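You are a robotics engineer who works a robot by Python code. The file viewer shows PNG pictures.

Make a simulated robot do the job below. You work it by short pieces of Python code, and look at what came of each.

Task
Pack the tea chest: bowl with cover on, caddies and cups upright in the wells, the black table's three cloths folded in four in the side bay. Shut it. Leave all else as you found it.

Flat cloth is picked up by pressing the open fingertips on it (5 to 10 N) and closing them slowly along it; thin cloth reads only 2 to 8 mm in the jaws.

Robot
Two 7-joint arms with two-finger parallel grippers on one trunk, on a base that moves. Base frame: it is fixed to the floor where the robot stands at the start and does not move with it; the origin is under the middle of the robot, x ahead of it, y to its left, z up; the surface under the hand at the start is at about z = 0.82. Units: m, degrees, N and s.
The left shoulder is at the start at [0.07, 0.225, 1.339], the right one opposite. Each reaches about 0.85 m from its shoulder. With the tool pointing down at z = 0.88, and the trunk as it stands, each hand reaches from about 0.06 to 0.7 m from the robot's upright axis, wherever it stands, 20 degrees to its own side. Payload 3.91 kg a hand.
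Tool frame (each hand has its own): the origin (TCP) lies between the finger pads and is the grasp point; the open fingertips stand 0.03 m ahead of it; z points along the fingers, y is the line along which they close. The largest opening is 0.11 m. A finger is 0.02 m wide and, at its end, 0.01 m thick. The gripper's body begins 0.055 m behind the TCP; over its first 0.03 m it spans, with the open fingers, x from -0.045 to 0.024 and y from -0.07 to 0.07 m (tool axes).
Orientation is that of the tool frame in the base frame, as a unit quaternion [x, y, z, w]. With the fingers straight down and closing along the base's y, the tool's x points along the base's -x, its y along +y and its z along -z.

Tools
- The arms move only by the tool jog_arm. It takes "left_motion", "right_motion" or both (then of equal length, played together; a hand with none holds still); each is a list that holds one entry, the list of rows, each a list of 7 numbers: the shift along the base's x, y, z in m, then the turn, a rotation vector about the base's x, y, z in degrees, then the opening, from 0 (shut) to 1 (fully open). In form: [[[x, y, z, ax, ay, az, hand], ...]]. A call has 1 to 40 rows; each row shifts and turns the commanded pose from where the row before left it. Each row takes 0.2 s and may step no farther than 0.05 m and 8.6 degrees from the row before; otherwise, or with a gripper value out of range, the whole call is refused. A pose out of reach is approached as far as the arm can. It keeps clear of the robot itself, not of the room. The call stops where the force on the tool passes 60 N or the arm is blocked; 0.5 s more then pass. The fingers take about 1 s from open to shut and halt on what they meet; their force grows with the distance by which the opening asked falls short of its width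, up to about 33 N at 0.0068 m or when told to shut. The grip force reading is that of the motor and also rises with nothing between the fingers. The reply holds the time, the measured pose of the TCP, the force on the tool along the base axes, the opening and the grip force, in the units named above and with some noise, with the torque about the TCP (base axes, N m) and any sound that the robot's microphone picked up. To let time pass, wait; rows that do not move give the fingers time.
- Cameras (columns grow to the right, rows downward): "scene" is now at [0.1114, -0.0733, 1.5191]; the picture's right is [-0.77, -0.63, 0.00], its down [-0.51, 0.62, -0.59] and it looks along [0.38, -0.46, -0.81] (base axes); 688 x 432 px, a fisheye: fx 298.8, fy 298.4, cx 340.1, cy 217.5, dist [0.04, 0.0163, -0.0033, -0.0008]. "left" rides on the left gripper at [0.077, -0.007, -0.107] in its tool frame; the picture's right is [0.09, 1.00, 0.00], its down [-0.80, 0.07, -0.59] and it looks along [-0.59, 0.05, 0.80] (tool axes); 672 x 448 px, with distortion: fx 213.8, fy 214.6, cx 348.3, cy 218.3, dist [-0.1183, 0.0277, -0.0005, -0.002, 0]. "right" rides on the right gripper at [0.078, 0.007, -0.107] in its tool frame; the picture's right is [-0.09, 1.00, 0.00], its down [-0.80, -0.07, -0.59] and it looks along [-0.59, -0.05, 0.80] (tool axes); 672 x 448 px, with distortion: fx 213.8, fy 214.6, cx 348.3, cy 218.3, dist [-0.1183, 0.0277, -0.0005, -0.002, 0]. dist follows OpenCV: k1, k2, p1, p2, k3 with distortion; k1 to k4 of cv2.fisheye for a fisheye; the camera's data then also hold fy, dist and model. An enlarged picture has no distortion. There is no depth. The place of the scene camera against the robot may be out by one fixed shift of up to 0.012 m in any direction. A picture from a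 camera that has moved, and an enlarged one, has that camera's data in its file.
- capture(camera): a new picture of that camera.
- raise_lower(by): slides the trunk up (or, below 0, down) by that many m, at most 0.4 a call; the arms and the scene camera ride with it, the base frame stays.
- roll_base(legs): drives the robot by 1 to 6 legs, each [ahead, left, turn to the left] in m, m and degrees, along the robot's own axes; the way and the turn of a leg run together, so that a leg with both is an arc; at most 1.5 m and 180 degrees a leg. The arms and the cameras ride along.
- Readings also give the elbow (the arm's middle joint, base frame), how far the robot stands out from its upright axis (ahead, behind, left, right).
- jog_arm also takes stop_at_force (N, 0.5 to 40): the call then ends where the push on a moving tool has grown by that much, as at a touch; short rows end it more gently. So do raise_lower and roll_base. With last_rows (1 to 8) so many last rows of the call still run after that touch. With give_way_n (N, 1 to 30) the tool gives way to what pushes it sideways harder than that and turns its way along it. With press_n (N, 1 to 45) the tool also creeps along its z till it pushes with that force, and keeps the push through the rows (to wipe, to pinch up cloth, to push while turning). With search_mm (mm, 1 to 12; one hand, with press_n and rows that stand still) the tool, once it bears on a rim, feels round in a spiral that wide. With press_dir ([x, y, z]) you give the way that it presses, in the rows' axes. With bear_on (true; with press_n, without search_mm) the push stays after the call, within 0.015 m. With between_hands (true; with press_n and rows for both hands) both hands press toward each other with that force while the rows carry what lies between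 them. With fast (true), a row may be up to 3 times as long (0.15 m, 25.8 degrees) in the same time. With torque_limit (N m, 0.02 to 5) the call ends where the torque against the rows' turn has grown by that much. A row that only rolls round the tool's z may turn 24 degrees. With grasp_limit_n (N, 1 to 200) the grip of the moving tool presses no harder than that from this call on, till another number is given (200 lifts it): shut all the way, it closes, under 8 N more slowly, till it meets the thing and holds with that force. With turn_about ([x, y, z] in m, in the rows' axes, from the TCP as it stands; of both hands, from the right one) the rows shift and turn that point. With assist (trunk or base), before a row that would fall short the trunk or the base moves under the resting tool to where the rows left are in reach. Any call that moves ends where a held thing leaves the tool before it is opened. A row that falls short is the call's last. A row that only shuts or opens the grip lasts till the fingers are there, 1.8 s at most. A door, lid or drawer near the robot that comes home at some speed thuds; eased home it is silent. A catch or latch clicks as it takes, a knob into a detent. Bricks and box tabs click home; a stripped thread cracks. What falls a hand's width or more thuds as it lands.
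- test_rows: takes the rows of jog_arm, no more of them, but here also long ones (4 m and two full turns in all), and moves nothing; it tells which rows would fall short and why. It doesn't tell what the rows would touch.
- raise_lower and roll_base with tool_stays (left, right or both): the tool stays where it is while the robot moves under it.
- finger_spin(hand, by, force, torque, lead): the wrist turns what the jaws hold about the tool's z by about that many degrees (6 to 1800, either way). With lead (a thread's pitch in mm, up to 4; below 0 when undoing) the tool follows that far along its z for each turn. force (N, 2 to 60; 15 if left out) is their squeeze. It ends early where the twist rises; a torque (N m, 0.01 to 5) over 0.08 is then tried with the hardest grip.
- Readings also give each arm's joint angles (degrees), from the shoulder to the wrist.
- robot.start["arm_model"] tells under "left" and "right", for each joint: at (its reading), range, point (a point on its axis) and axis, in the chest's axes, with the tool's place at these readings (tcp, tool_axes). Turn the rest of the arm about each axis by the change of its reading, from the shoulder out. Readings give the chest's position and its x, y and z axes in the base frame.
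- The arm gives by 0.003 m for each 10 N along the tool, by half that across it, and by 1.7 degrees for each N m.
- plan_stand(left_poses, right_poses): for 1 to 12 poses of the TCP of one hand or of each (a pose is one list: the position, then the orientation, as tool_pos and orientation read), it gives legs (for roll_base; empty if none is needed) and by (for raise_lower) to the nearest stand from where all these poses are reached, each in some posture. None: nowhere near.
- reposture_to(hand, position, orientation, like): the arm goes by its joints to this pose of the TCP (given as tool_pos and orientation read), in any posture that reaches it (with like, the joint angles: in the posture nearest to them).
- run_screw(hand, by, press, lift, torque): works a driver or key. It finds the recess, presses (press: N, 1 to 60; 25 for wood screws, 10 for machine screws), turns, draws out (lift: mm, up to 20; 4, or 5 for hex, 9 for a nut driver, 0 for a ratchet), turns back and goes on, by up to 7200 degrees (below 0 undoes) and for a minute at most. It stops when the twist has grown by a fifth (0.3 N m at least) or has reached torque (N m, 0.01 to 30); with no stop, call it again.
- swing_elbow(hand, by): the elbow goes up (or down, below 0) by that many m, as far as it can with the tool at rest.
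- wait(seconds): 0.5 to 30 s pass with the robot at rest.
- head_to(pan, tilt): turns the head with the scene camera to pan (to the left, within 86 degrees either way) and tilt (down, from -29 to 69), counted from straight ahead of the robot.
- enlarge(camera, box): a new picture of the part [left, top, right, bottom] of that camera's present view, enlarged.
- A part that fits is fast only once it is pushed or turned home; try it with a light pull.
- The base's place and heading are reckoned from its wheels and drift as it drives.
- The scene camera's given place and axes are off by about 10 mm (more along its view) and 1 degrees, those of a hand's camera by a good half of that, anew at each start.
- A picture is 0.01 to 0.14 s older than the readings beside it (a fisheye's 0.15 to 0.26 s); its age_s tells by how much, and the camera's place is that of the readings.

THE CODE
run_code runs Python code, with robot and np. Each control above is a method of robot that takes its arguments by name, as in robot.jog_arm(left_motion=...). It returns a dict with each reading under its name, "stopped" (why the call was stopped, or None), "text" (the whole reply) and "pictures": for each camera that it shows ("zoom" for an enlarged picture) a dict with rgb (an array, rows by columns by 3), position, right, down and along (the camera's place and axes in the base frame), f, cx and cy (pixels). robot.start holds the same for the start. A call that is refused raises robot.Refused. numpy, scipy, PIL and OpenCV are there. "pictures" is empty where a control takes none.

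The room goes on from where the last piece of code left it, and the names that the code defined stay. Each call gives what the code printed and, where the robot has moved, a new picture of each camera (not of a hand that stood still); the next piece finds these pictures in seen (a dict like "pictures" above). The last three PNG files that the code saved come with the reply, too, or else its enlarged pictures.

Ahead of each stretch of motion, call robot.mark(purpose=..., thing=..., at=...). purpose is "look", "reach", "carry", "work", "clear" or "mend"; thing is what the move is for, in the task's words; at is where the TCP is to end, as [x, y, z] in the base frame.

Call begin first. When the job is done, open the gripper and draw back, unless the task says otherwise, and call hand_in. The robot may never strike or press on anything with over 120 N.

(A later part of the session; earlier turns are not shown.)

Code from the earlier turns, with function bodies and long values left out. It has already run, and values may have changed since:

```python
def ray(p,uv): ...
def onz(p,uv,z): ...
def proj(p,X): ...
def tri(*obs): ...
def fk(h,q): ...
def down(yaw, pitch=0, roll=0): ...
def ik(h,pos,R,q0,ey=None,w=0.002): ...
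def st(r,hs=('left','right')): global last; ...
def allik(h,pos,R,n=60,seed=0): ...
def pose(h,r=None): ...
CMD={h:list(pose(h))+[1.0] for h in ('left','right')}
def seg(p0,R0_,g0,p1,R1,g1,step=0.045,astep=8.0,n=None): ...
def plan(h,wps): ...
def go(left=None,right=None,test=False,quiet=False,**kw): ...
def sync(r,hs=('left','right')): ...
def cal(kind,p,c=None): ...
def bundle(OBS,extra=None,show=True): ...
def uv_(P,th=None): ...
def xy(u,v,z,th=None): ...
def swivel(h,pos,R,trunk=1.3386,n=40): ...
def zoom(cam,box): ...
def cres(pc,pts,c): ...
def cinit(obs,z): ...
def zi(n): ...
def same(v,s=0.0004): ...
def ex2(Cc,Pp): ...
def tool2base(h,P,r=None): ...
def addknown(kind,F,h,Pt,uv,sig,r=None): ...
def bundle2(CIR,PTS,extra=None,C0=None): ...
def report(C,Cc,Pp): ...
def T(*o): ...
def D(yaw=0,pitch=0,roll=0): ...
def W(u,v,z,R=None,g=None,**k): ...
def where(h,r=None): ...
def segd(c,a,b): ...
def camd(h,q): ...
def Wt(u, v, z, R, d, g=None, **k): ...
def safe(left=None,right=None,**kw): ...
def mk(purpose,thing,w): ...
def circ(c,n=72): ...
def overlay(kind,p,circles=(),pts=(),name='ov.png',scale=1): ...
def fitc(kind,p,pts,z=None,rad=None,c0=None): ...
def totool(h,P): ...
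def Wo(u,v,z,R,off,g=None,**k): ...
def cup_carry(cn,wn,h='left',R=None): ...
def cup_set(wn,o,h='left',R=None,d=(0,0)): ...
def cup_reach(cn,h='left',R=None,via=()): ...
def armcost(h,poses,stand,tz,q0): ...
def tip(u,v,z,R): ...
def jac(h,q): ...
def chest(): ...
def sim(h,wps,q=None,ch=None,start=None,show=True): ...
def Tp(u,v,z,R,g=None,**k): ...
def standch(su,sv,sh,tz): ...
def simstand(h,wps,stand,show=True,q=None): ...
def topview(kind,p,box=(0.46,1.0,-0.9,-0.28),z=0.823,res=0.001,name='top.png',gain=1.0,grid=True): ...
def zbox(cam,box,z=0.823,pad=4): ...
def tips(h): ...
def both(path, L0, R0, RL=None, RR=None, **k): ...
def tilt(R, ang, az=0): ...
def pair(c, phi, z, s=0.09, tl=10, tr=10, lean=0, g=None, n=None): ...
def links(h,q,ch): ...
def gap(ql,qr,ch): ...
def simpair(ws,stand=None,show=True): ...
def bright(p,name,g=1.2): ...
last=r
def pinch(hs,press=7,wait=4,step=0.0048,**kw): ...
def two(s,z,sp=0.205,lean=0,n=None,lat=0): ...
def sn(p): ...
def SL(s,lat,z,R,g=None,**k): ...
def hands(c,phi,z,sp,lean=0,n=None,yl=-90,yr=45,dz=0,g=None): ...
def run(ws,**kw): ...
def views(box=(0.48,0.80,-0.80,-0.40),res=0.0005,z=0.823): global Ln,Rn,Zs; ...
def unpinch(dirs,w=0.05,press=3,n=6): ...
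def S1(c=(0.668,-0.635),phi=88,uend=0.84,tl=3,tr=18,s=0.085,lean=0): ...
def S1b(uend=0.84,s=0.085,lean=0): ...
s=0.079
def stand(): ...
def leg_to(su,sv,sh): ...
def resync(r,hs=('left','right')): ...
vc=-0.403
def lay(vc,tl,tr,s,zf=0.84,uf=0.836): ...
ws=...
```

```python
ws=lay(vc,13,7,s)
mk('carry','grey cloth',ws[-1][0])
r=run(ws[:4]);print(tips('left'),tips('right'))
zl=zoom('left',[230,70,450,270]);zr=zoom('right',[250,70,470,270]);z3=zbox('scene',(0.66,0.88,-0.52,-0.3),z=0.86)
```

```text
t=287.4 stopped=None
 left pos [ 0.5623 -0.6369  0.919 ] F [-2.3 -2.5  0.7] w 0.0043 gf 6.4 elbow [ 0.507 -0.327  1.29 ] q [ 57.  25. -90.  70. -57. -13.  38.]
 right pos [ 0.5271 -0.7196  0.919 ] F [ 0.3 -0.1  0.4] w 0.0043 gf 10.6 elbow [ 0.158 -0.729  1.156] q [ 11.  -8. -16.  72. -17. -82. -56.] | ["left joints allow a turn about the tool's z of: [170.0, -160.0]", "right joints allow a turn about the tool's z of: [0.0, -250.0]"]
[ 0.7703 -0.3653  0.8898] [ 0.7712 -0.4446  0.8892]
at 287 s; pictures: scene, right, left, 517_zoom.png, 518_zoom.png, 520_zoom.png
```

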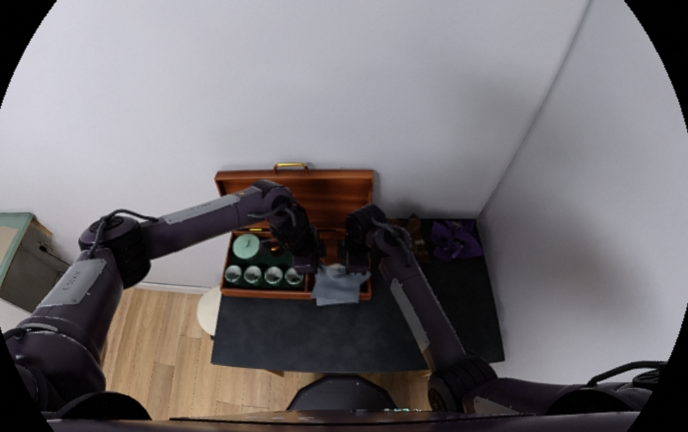

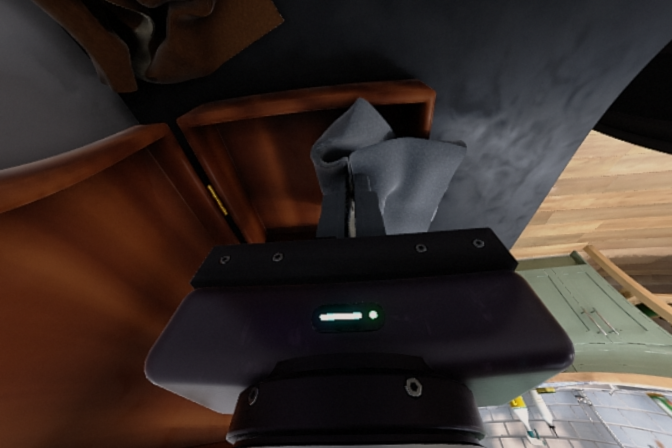

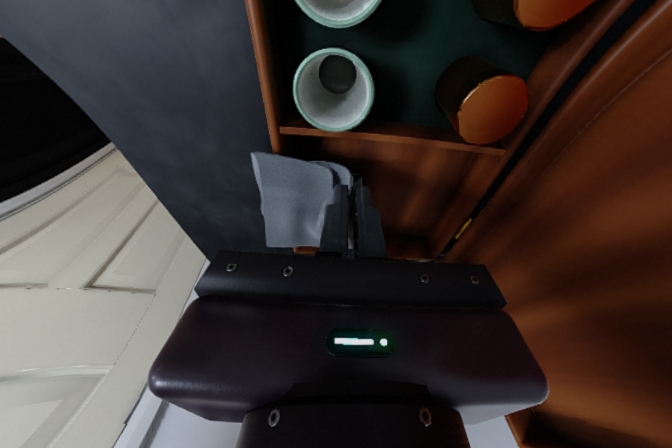

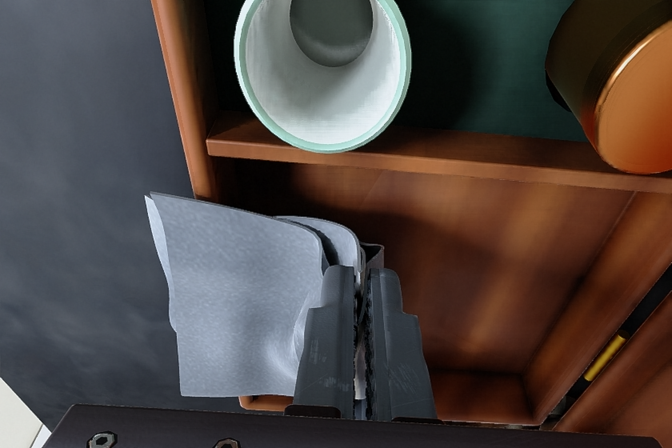

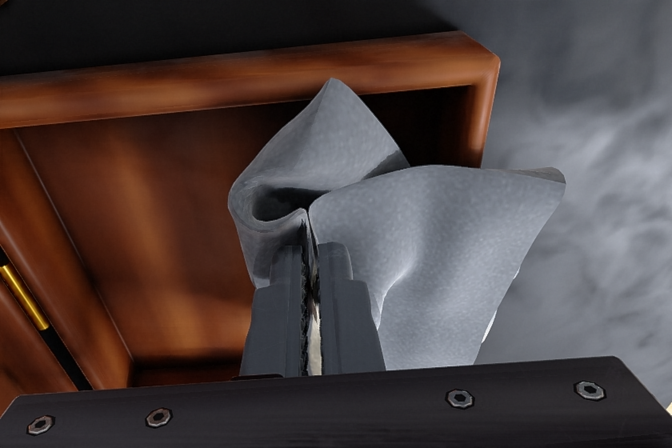

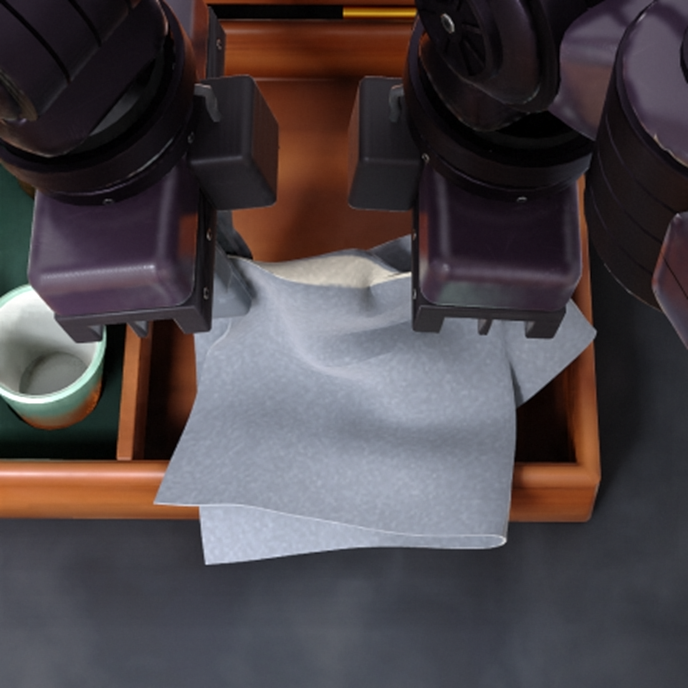

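```python
ws=[pair((0.812,-0.399),0,0.872,s,13,7,n=4),pair((0.846,-0.399),0,0.848,s,13,7,n=4)]
simpair(ws)
mk('carry','grey cloth',ws[-1][0])
r=run(ws);print(tips('left'),tips('right'))
zl=zoom('left',[210,70,450,270]);zr=zoom('right',[250,70,490,270]);z3=zbox('scene',(0.69,0.9,-0.52,-0.3),z=0.85)
```

```text
l [58, 16, -91, 52, -56, -6, 30] wall 0.517 cam 0.114 err 0.000 | r [22, -10, -15, 56, -15, -77, -57] wall 0.225 cam 0.106 err 0.000 | gap 0.018
 l [59, 3, -95, 26, -54, 4, 22] wall 0.520 cam 0.114 err 0.000 | r [33, -11, -14, 35, -13, -67, -60] wall 0.232 cam 0.110 err 0.000 | gap 0.018
t=290.6 stopped=None
 left pos [ 0.6336 -0.6638  0.8767] F [-1.6 -0.6  0.6] w 0.0043 gf 6.4 elbow [ 0.485 -0.428  1.285] q [ 58.   5. -94.  30. -54.   2.  22.]
 right pos [ 0.5978 -0.7461  0.8777] F [1.4 1.7 2.6] w 0.0043 gf 10.4 elbow [ 0.254 -0.764  1.208] q [ 33. -10. -17.  36. -21. -66. -52.] | ["left joints allow a turn about the tool's z of: [170.0, -170.0]", "right joints allow a turn about the tool's z of: [20.0, -150.0]"]
[ 0.8464 -0.3614  0.8475] [ 0.8466 -0.4405  0.8479]
at 291 s; pictures: scene, right, left, 524_zoom.png, 525_zoom.png, 527_zoom.png
```

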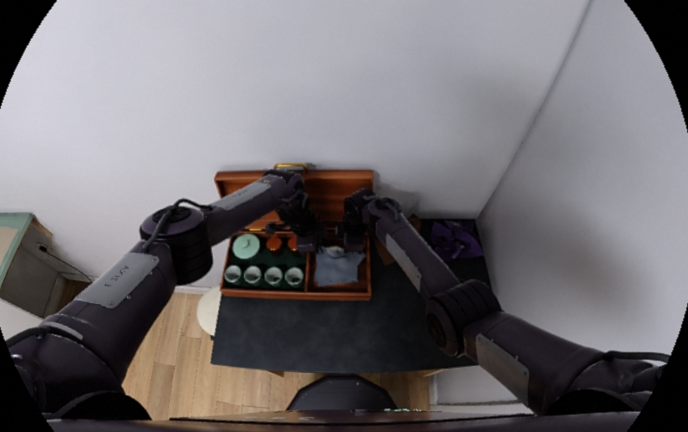

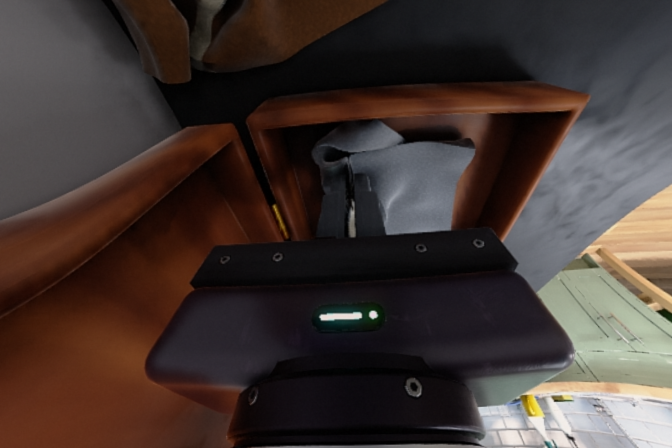

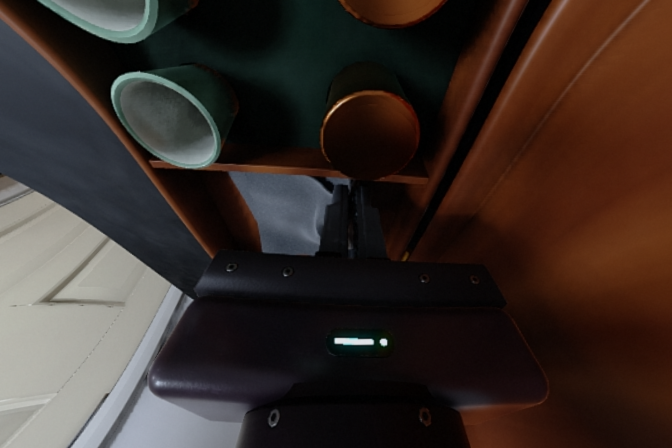

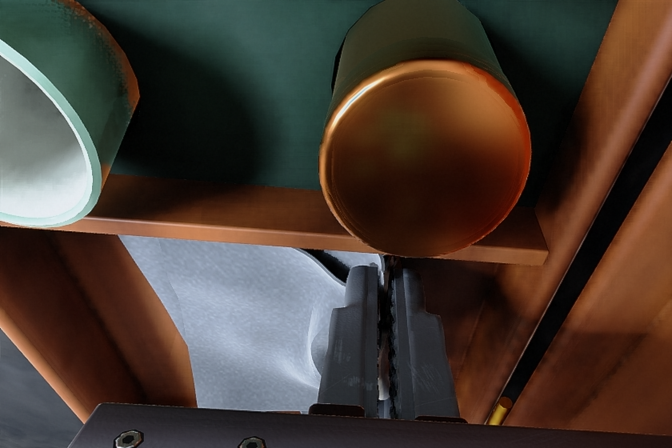

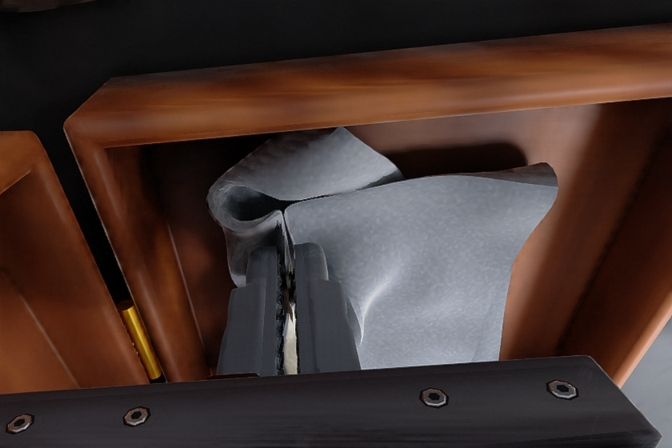

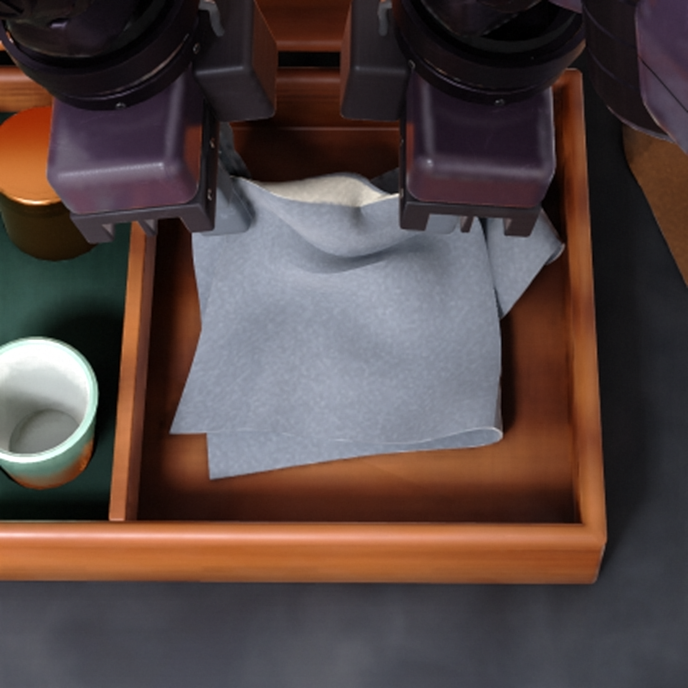

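```python
mk('mend','grey cloth',CMD['right'][0])
r=go(right=[dict(g=0.02/0.11,n=3),dict(n=2)])
zr=zoom('right',[290,100,430,230]);z3=zbox('scene',(0.69,0.9,-0.52,-0.3),z=0.85)
```

```text
t=291.7 stopped=None
 right pos [ 0.5982 -0.7458  0.8771] F [0.9 0.9 1.9] w 0.0203 gf 0.0 elbow [ 0.256 -0.764  1.209] q [ 34. -10. -16.  35. -21. -66. -52.] | ["right joints allow a turn about the tool's z of: [20.0, -150.0]"]
at 292 s; pictures: scene, right, 530_zoom.png, 532_zoom.png
```

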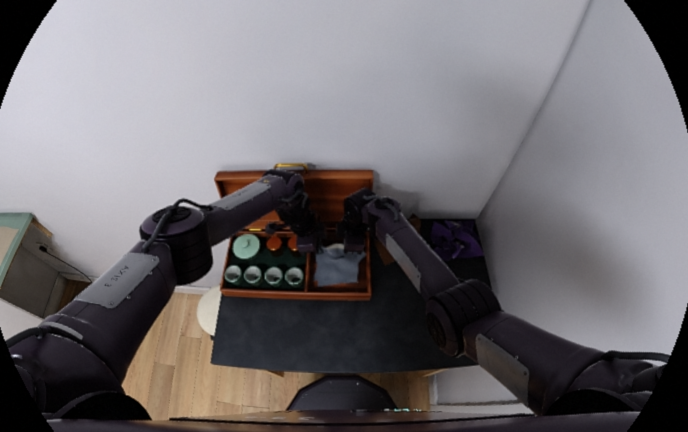

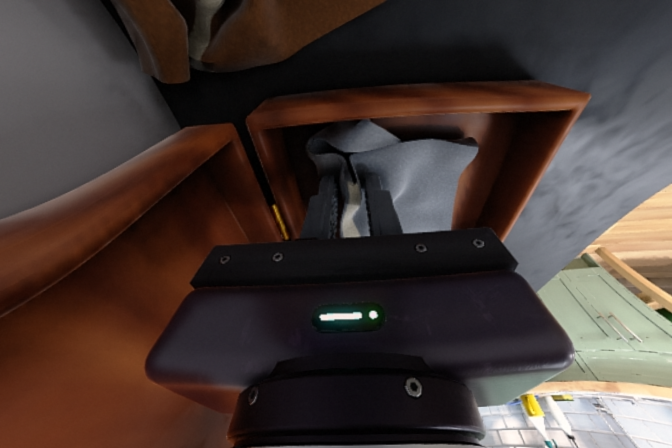

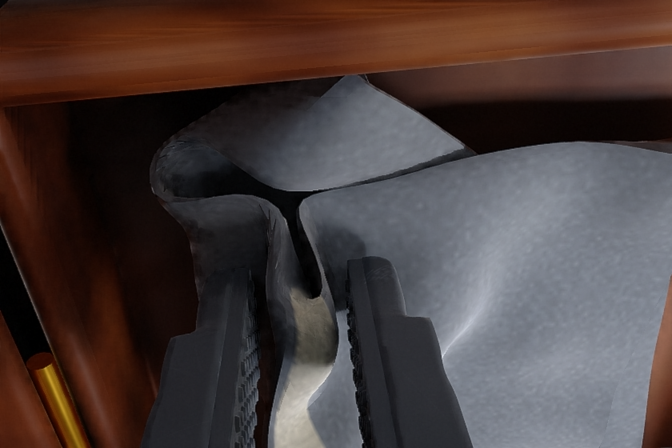

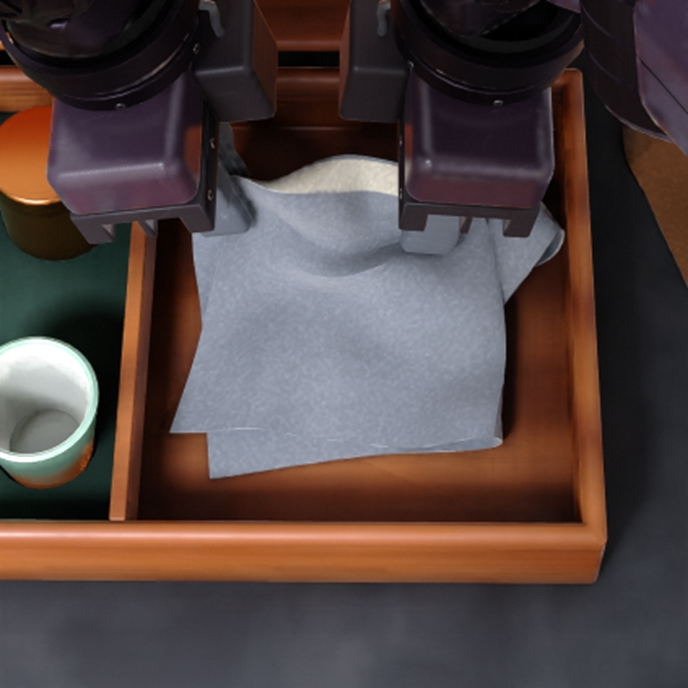

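```python
s=0.075;vc=-0.397
a=pair((0.846,vc),0,0.847,s,13,7)
mk('mend','grey cloth',a[1])
r=go(right=[dict(a[1],n=1),dict(g=0,n=1),dict(n=2)])
ws=[pair((0.835,vc),0,0.895,s,13,7,n=4),pair((0.838,vc),0,0.945,s,13,7,lean=8,n=4)]
if 0.0035<r['right_width']<0.006:
    simpair(ws)
    r=run(ws);print(tips('left'),tips('right'))
zl=zoom('left',[230,70,450,270]);zr=zoom('right',[250,70,470,270]);z3=zbox('scene',(0.72,0.93,-0.52,-0.3),z=0.88)
```

```text
t=297.4 stopped=None
 right pos [ 0.5999 -0.7427  0.8767] F [-0.5 -0.3  1.8] w 0.0043 gf 11.4 elbow [ 0.258 -0.763  1.211] q [ 34. -10. -17.  34. -20. -66. -52.] | ["right joints allow a turn about the tool's z of: [20.0, -150.0]"]
 l [61, 15, -90, 49, -59, -5, 29] wall 0.520 cam 0.114 err 0.000 | r [27, -9, -15, 52, -25, -77, -48] wall 0.228 cam 0.105 err 0.000 | gap 0.014
 l [63, 25, -87, 70, -57, -15, 36] wall 0.520 cam 0.114 err 0.000 | r [21, -7, -18, 70, -27, -81, -45] wall 0.216 cam 0.101 err 0.000 | gap 0.014
t=300.2 stopped=None
 left pos [ 0.6225 -0.6583  0.9736] F [-1.  -1.4 -0.4] w 0.0043 gf 6.8 elbow [ 0.522 -0.33   1.319] q [ 63.  25. -89.  71. -57. -14.  37.]
 right pos [ 0.588  -0.7373  0.9744] F [-0.5  0.9  0.5] w 0.0043 gf 11.4 elbow [ 0.196 -0.754  1.171] q [ 20.  -7. -18.  71. -27. -81. -44.] | ["left joints allow a turn about the tool's z of: [160.0, -150.0]", "right joints allow a turn about the tool's z of: [10.0, -170.0]"]
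[ 0.838  -0.3607  0.9446] [ 0.838  -0.4365  0.9449]
at 301 s; pictures: scene, right, left, 537_zoom.png, 538_zoom.png, 540_zoom.png
```

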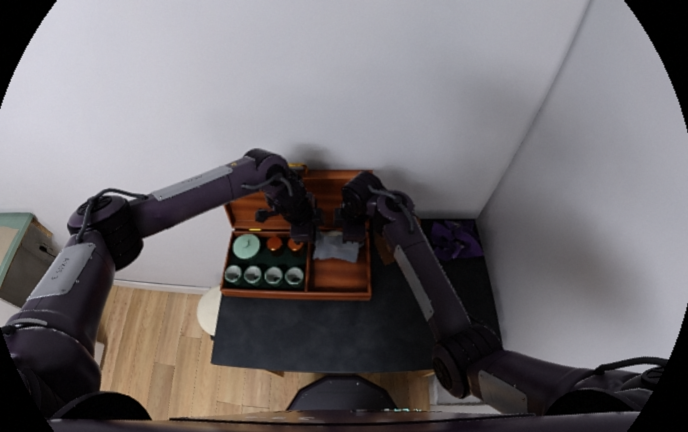

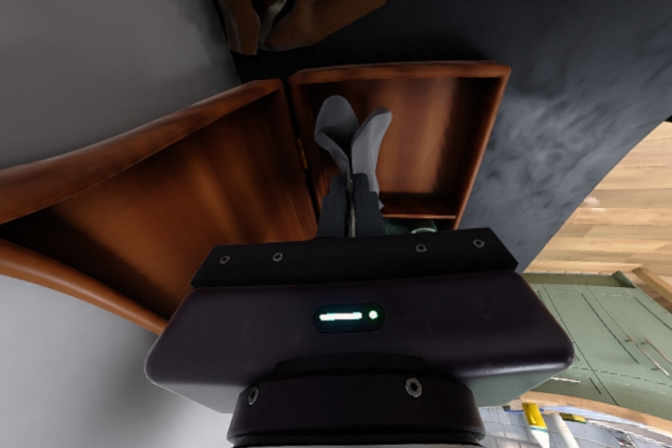

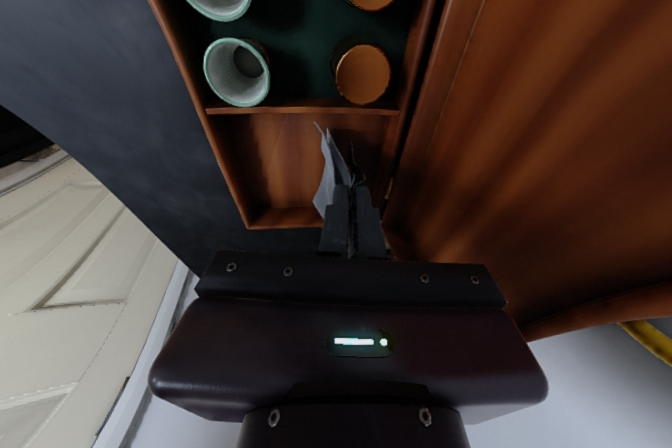

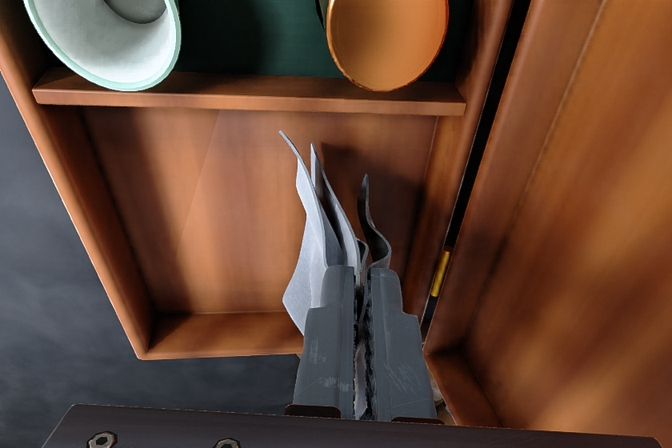

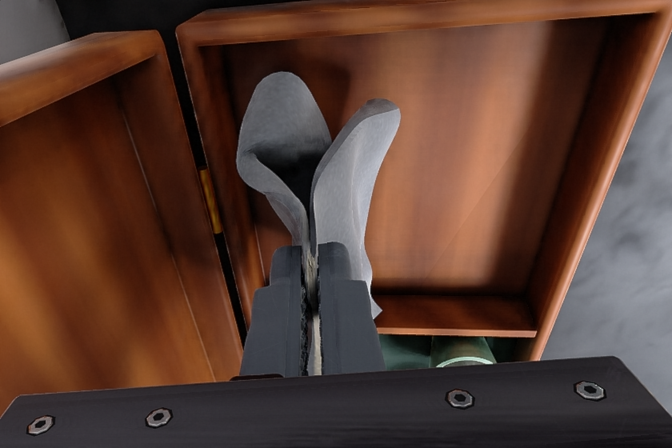

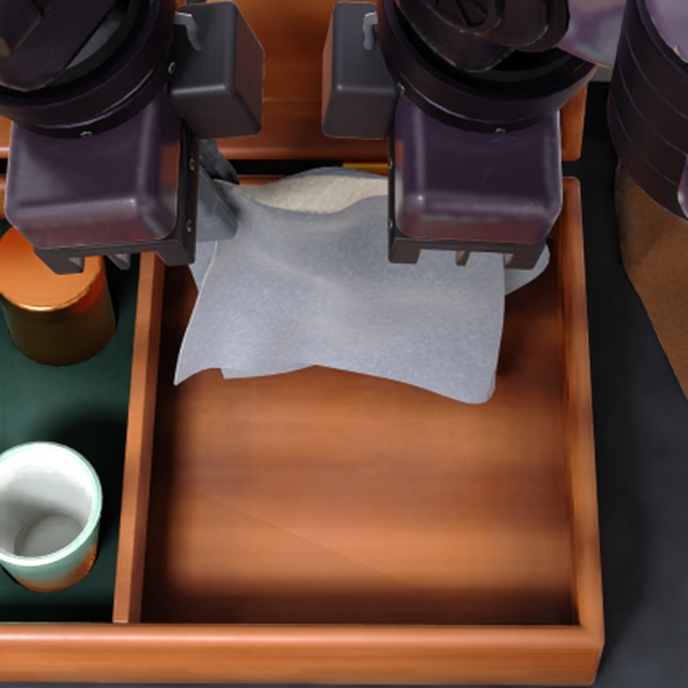

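```python
vc=-0.401
def lay2(vc,tl,tr,s,zf=0.843,uf=0.842):
    return [pair((0.79,vc),0,0.975,s,tl,tr,n=2),pair((0.67,vc),0,0.972,s,tl,tr,n=4),pair((0.63,vc),0,0.935,s,tl,tr,n=3),pair((0.655,vc),0,0.895,s,tl,tr,n=3),pair((0.685,vc),0,0.872,s,tl,tr,n=3),
     pair((0.735,vc),0,0.870,s,tl,tr,n=5),pair((0.785,vc),0,0.862,s,tl,tr,n=4),pair((uf,vc),0,zf,s,tl,tr,n=5)]
ws=lay2(vc,13,7,s);simpair(ws)
go([w[0] for w in ws],[w[1] for w in ws],test=True);
```

```text
l [65, 27, -86, 77, -67, -11, 44] wall 0.516 cam 0.114 err 0.000 | r [15, -13, -10, 79, -31, -96, -46] wall 0.223 cam 0.088 err 0.000 | gap 0.014
 l [58, 38, -87, 104, -66, -22, 57] wall 0.516 cam 0.114 err 0.000 | r [-7, -10, -17, 103, -34, -98, -40] wall 0.232 cam 0.081 err 0.000 | gap 0.014
 l [53, 39, -91, 106, -59, -27, 55] wall 0.516 cam 0.114 err 0.000 | r [-12, -3, -22, 103, -34, -91, -35] wall 0.198 cam 0.082 err 0.000 | gap 0.014
 l [51, 36, -92, 95, -54, -25, 47] wall 0.516 cam 0.114 err 0.000 | r [-6, -1, -22, 93, -33, -84, -35] wall 0.189 cam 0.087 err 0.000 | gap 0.014
 l [51, 32, -93, 86, -52, -21, 43] wall 0.516 cam 0.114 err 0.000 | r [0, -2, -22, 84, -31, -80, -36] wall 0.189 cam 0.094 err 0.000 | gap 0.014
 l [54, 26, -92, 74, -53, -16, 39] wall 0.516 cam 0.114 err 0.000 | r [9, -4, -20, 73, -31, -79, -39] wall 0.194 cam 0.098 err 0.000 | gap 0.014
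 l [56, 19, -92, 59, -54, -9, 33] wall 0.516 cam 0.114 err 0.000 | r [19, -6, -19, 59, -29, -75, -42] wall 0.205 cam 0.101 err 0.000 | gap 0.014
 l [58, 2, -96, 26, -53, 4, 23] wall 0.516 cam 0.114 err 0.000 | r [35, -9, -19, 32, -23, -64, -48] wall 0.213 cam 0.105 err 0.000 | gap 0.014
29 rows: every row is in reach
at 301 s; pictures: scene
```

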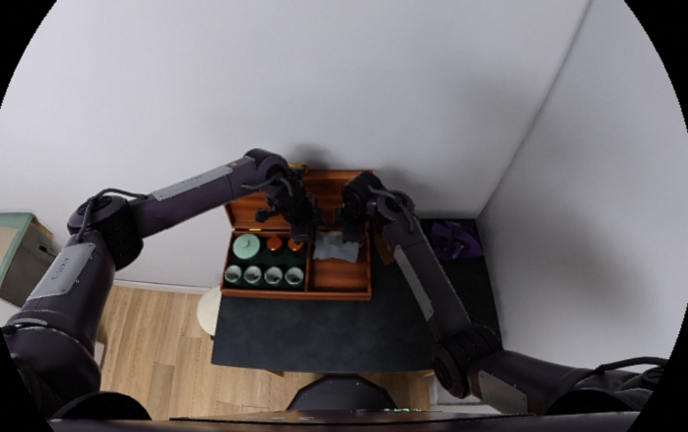

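```python
mk('mend','grey cloth',ws[-1][0])
r=run(ws[:7]);print(tips('left'),tips('right'))
zl=zoom('left',[210,70,450,270]);zr=zoom('right',[250,70,490,270]);z3=zbox('scene',(0.64,0.86,-0.52,-0.3),z=0.86)
```

```text
t=308.9 stopped=None
 left pos [ 0.5659 -0.6429  0.8952] F [-10.5  -1.9   5. ] w 0.0047 gf 8.3 elbow [ 0.499  -0.355   1.2799] q [ 56.  19. -90.  58. -55.  -9.  32.]
 right pos [ 0.5149 -0.7101  0.8969] F [-46.7  14.9  19.5] w 0.0088 gf 33.1 elbow [ 0.299 -0.857  1.288] q [ 59.   6. -97.  50. -61.  -8.  40.] | ["left joints allow a turn about the tool's z of: [160.0, -150.0]", "right joints allow a turn about the tool's z of: [160.0, -170.0]"]
[ 0.7758 -0.3696  0.866 ] [ 0.7537 -0.4409  0.8672]
at 309 s; pictures: scene, right, left, 546_zoom.png, 547_zoom.png, 549_zoom.png
```

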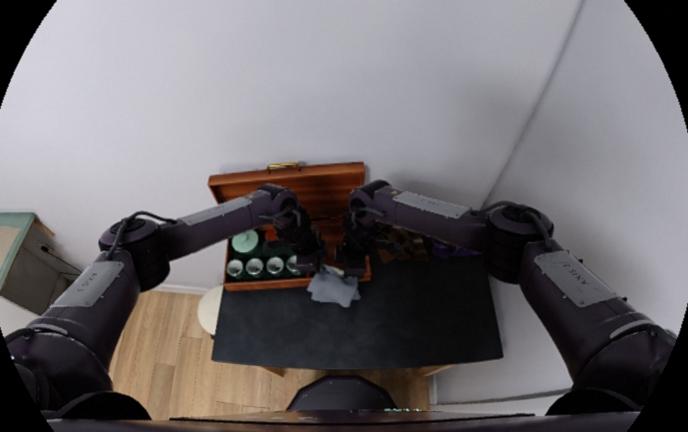

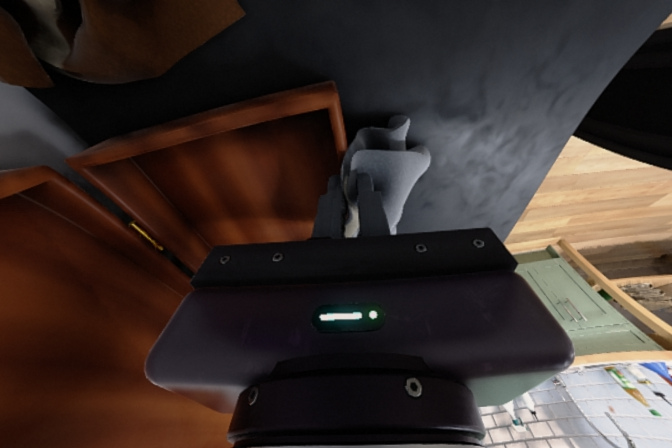

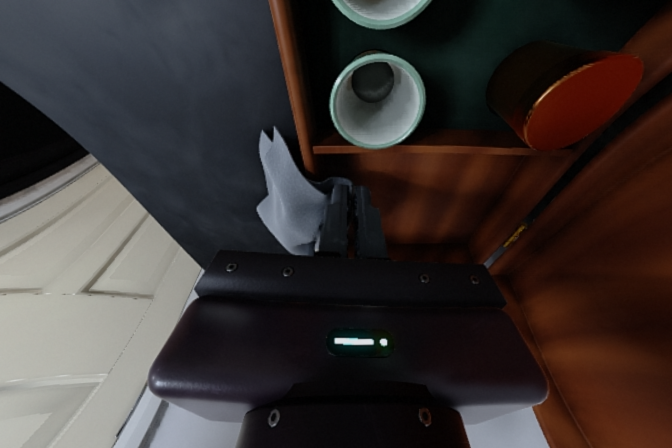

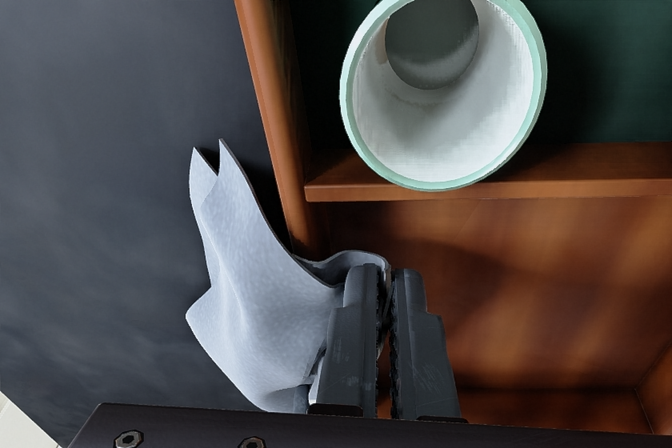

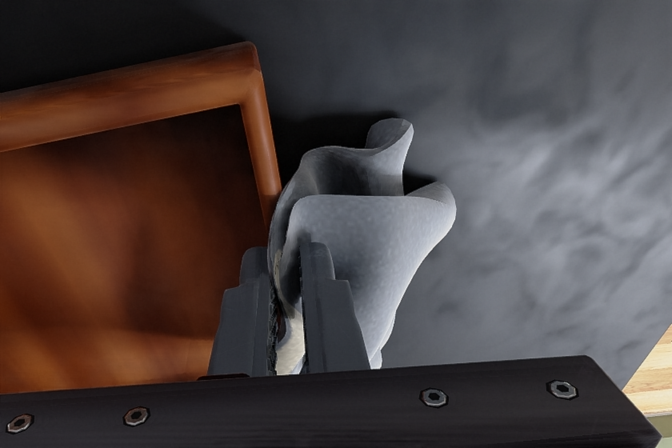

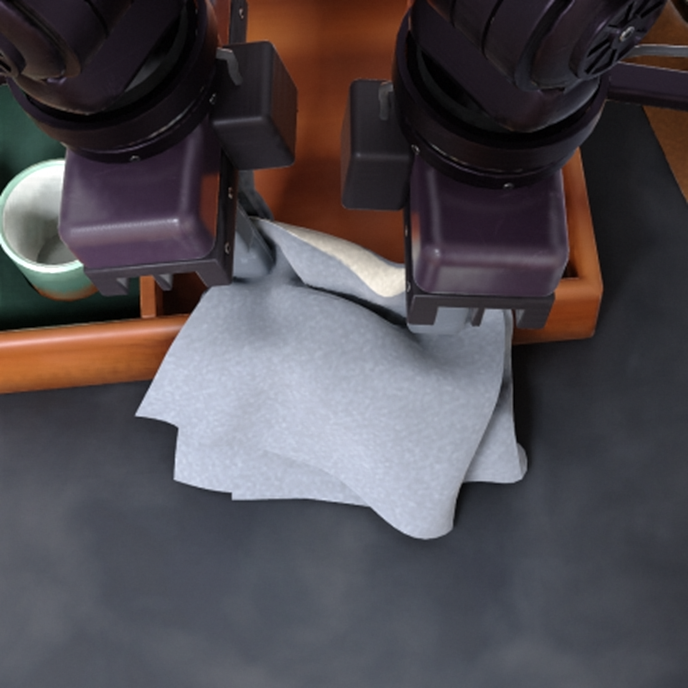

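```python
print(last['text'])
p=zoom('scene',[195,140,515,380]);bright(p,'a.png',1.1)
topview('scene',p,(0.6,1.05,-0.7,-0.0),0.8615,0.0007,'b.png')
```

```text
clock: 308.9
left_tool_pos: [0.5659, -0.6429, 0.8952]
left_orientation: [0.833, 0.54, -0.1, 0.062]
left_force: [-10.5, -1.9, 5.0]
left_ft_torque: [0.1, -0.06, -0.16]
left_width: 0.0047
left_finger_force: 8.3
left_joint angles: [55.6, 18.8, -90.5, 58.1, -54.6, -9.0, 31.7]
left_elbow: [0.499, -0.355, 1.2799]
right_tool_pos: [0.5149, -0.7101, 0.8969]
right_orientation: [-0.555, 0.828, 0.067, 0.03]
right_force: [-46.7, 14.9, 19.5]
right_ft_torque: [0.68, 1.64, 0.2]
right_width: 0.0088
right_finger_force: 33.1
right_joint angles: [59.0, 6.0, -96.9, 49.9, -61.0, -8.3, 40.2]
right_elbow: [0.299, -0.857, 1.288]
left joints allow a turn about the tool's z of: [160.0, -150.0]
right joints allow a turn about the tool's z of: [160.0, -170.0]
trunk travel left (down, up): [-0.938, 0.002]
robot x, y, heading: [0.0924, -0.5088, -23.6]
stands out: [0.55, 0.27, 0.37, 0.31]
chest position: [0.0851, -0.5074, 1.4442]
chest axes: [[0.917, -0.3989, 0.0066], [0.3989, 0.917, 0.0011], [-0.0065, 0.0016, 1.0]]
head pan, tilt: [0.0, 55.0]
at 309 s; pictures: a.png, b.png
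```

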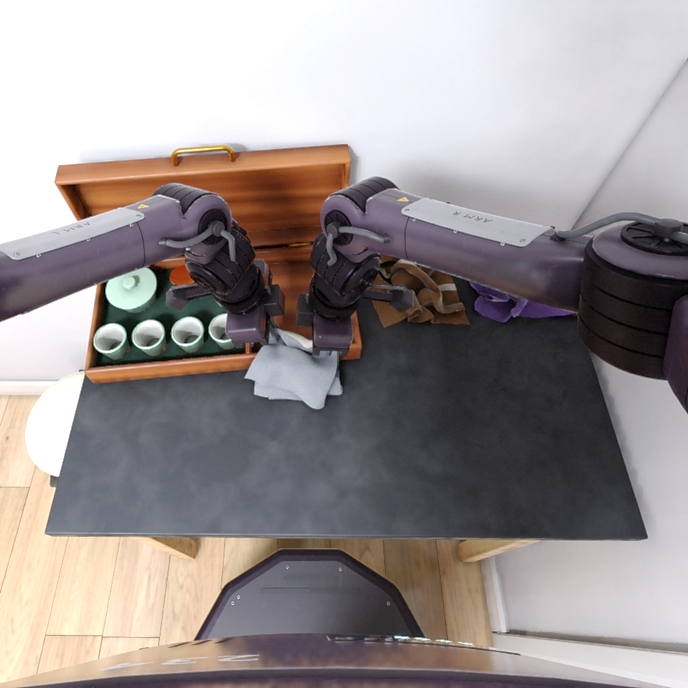

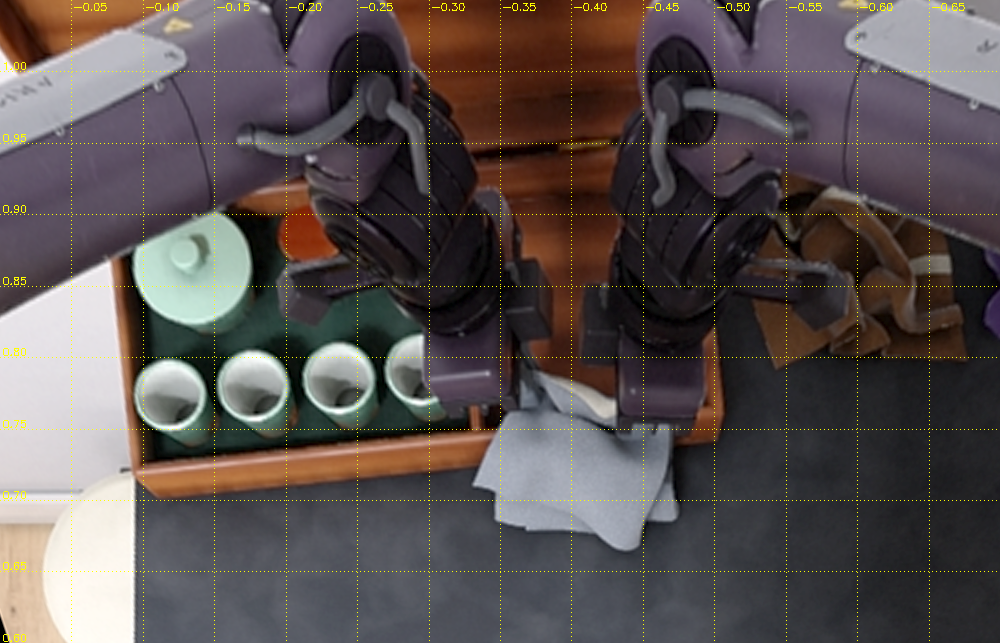

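```python
def rel(du,dv,dz,g): 
    d=xy(du,dv,dz);return [float(d[0]),float(d[1]),float(d[2]),0,0,0,g]
robot.mark(purpose='mend',thing='grey cloth',at=[float(x) for x in xy(0.76,-0.44,0.92)])
r=robot.jog_arm(left_motion=[[rel(-0.005,0,0.002,0)]*3+[rel(0,0,0.007,0)]*3],right_motion=[[rel(-0.008,0,0.002,0)]*3+[rel(0,0,0.007,0)]*3]);st(r);sync(r)
print(tips('left'),tips('right'),stand())
zl=zoom('left',[210,70,450,270]);zr=zoom('right',[250,70,490,270]);z3=zbox('scene',(0.64,0.86,-0.52,-0.3),z=0.86)
```

```text
t=311.1 stopped=None
 left pos [ 0.5635 -0.6367  0.9179] F [-3.  -0.9  0.8] w 0.0043 gf 6.3 elbow [ 0.508 -0.328  1.292] q [ 57.  24. -91.  70. -56. -12.  38.]
 right pos [ 0.5206 -0.7122  0.918 ] F [-0.9 -1.3 -0.7] w 0.0035 gf 32.9 elbow [ 0.285 -0.89   1.294] q [ 60.  13. -95.  65. -60. -17.  47.] | ["left joints allow a turn about the tool's z of: [170.0, -150.0]", "right joints allow a turn about the tool's z of: [160.0, -160.0]"]
[ 0.7713 -0.3646  0.8887] [ 0.7623 -0.4406  0.8882] (np.float64(0.2888), np.float64(-0.4292), 0.0)
at 311 s; pictures: scene, right, left, 553_zoom.png, 554_zoom.png, 556_zoom.png
```

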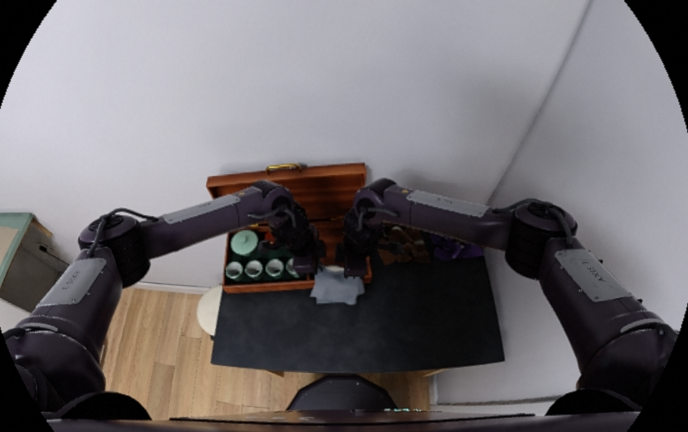

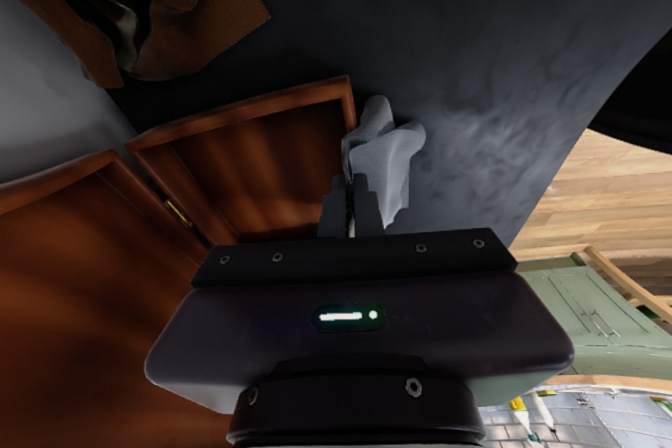

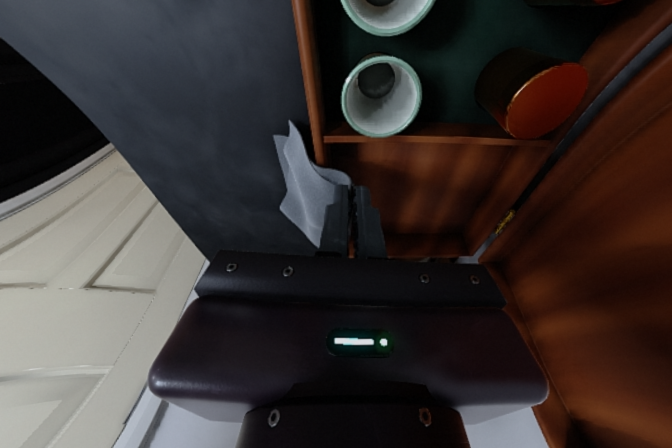

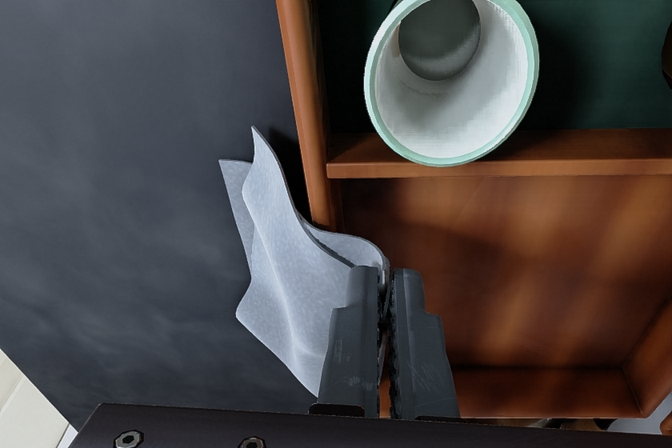

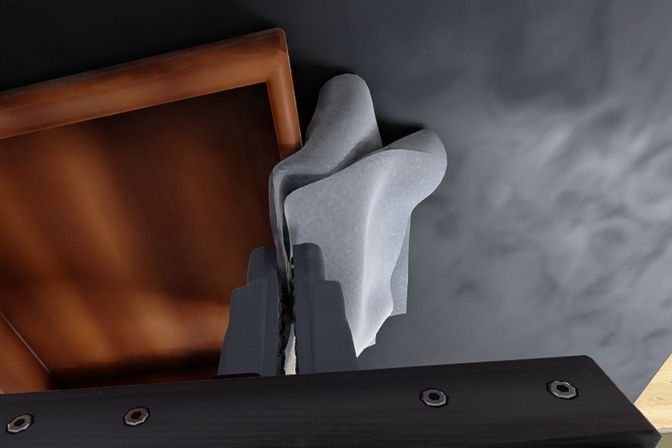

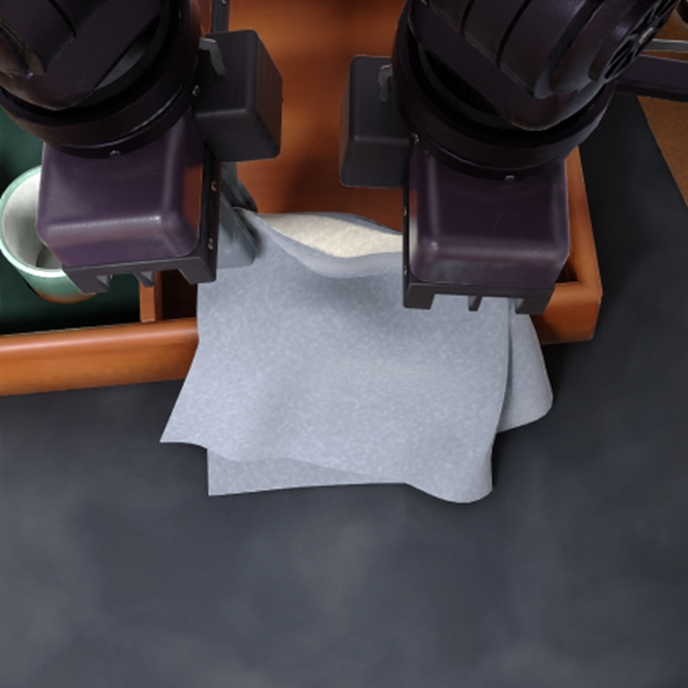

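```python
views((0.68,1.0,-0.56,-0.2),z=0.8615)
```

```text
at 311 s; pictures: a.png, b.png, c.png
```

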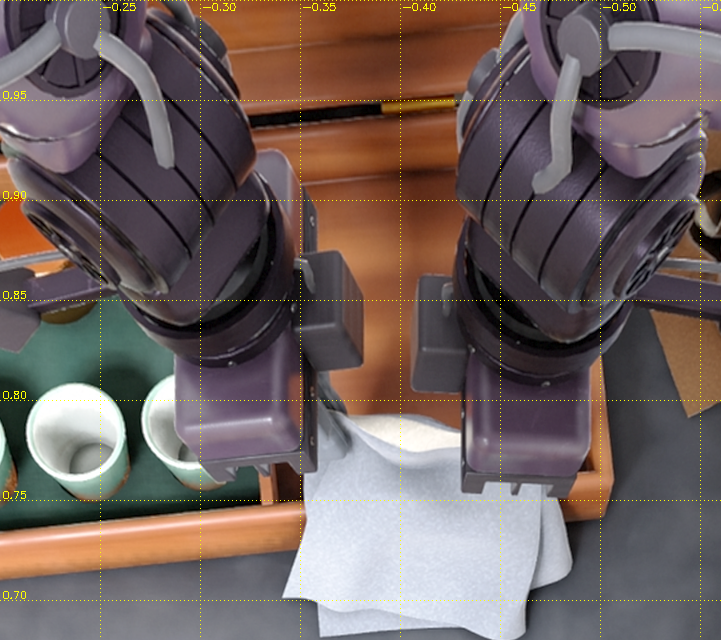

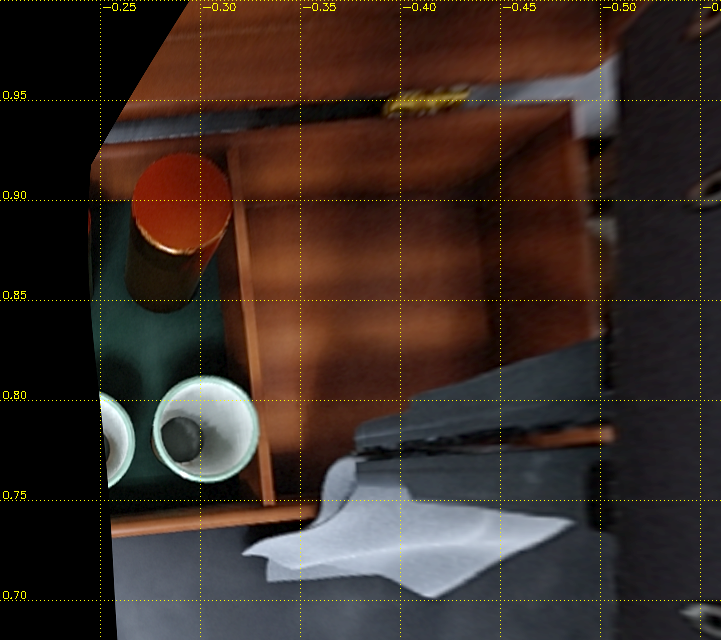

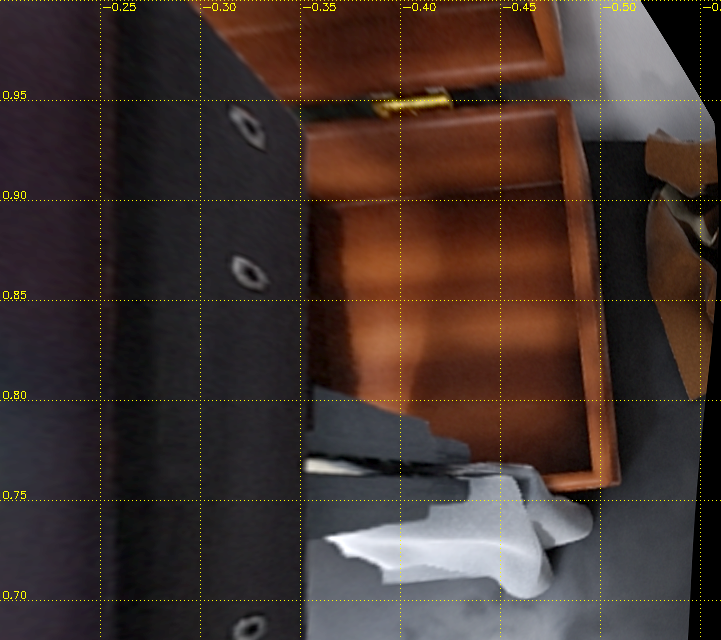

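```python
A=np.array([np.cos(np.radians(6)),np.sin(np.radians(6))]);Bv=np.array([-A[1],A[0]]);F0=np.array([0.7565,-0.4165])
s=0.0762
def bp(d,off,z,phi=-6,n=4): return pair(tuple(F0+A*d+Bv*off),phi,z,s,13,7,n=n)
ws=[bp(0.045,0.012,0.885,-3,3),bp(0.085,0.012,0.868),bp(0.128,0.012,0.845)]
su,sv,sh=stand()
for stn in [(su,sv,sh,1.4426),(su,sv,sh,1.39),(su+0.045,sv,sh,1.4426)]:
    print(stn);simpair(ws,stn)
go([w[0] for w in ws],[w[1] for w in ws],test=True);
```

```text
(np.float64(0.2888), np.float64(-0.4292), 0.0, 1.4426)
 l [59, 19, -90, 59, -57, -9, 36] wall 0.516 cam 0.114 err 0.000 | r [62, 4, -97, 46, -60, -8, 36] wall 0.135 cam 0.114 err 0.000 | gap 0.015
 l [59, 11, -91, 40, -55, -3, 32] wall 0.516 cam 0.114 err 0.000 | r [62, -17, -131, 10, -50, 28, 41] wall 0.188 cam 0.114 err 0.000 | gap 0.015
 l [59, -9, -145, 9, -29, 41, 64] wall 0.511 cam 0.114 err 0.000 | r [63, -12, -139, 16, -37, 32, 51] wall 0.250 cam 0.114 err 0.049 | gap 0.043
(np.float64(0.2888), np.float64(-0.4292), 0.0, 1.39)
 l [62, 24, -88, 68, -63, -10, 42] wall 0.516 cam 0.114 err 0.000 | r [66, 9, -93, 57, -66, -10, 42] wall 0.128 cam 0.114 err 0.000 | gap 0.015
 l [63, 17, -89, 54, -61, -6, 37] wall 0.516 cam 0.114 err 0.000 | r [67, -3, -97, 32, -64, -1, 29] wall 0.158 cam 0.114 err 0.000 | gap 0.015
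 l [64, 1, -94, 22, -59, 6, 26] wall 0.519 cam 0.114 err 0.000 | r [68, -12, -137, 18, -42, 35, 49] wall 0.245 cam 0.114 err 0.048 | gap 0.039
(np.float64(0.3338), np.float64(-0.4292), 0.0, 1.4426)
 l [56, 26, -90, 72, -56, -14, 41] wall 0.516 cam 0.114 err 0.000 | r [60, 11, -96, 61, -60, -14, 43] wall 0.134 cam 0.114 err 0.000 | gap 0.015
 l [56, 20, -90, 59, -54, -10, 38] wall 0.516 cam 0.114 err 0.000 | r [61, 1, -99, 41, -58, -6, 32] wall 0.145 cam 0.114 err 0.000 | gap 0.015
 l [57, 8, -93, 34, -53, 0, 29] wall 0.519 cam 0.114 err 0.000 | r [56, -21, -138, 8, -46, 34, 43] wall 0.207 cam 0.114 err 0.059 | gap 0.005
11 rows: right hand would fall short: row 9, 10, 11 (row 9: joint 3 at its end (1 is at the shoulder); short by 0.01 m and 0.0 degrees; the last pose is in reach with the trunk moved by -0.15 m; with assist the robot looks for a place from which the rows are in reach)
at 311 s; pictures: scene
```

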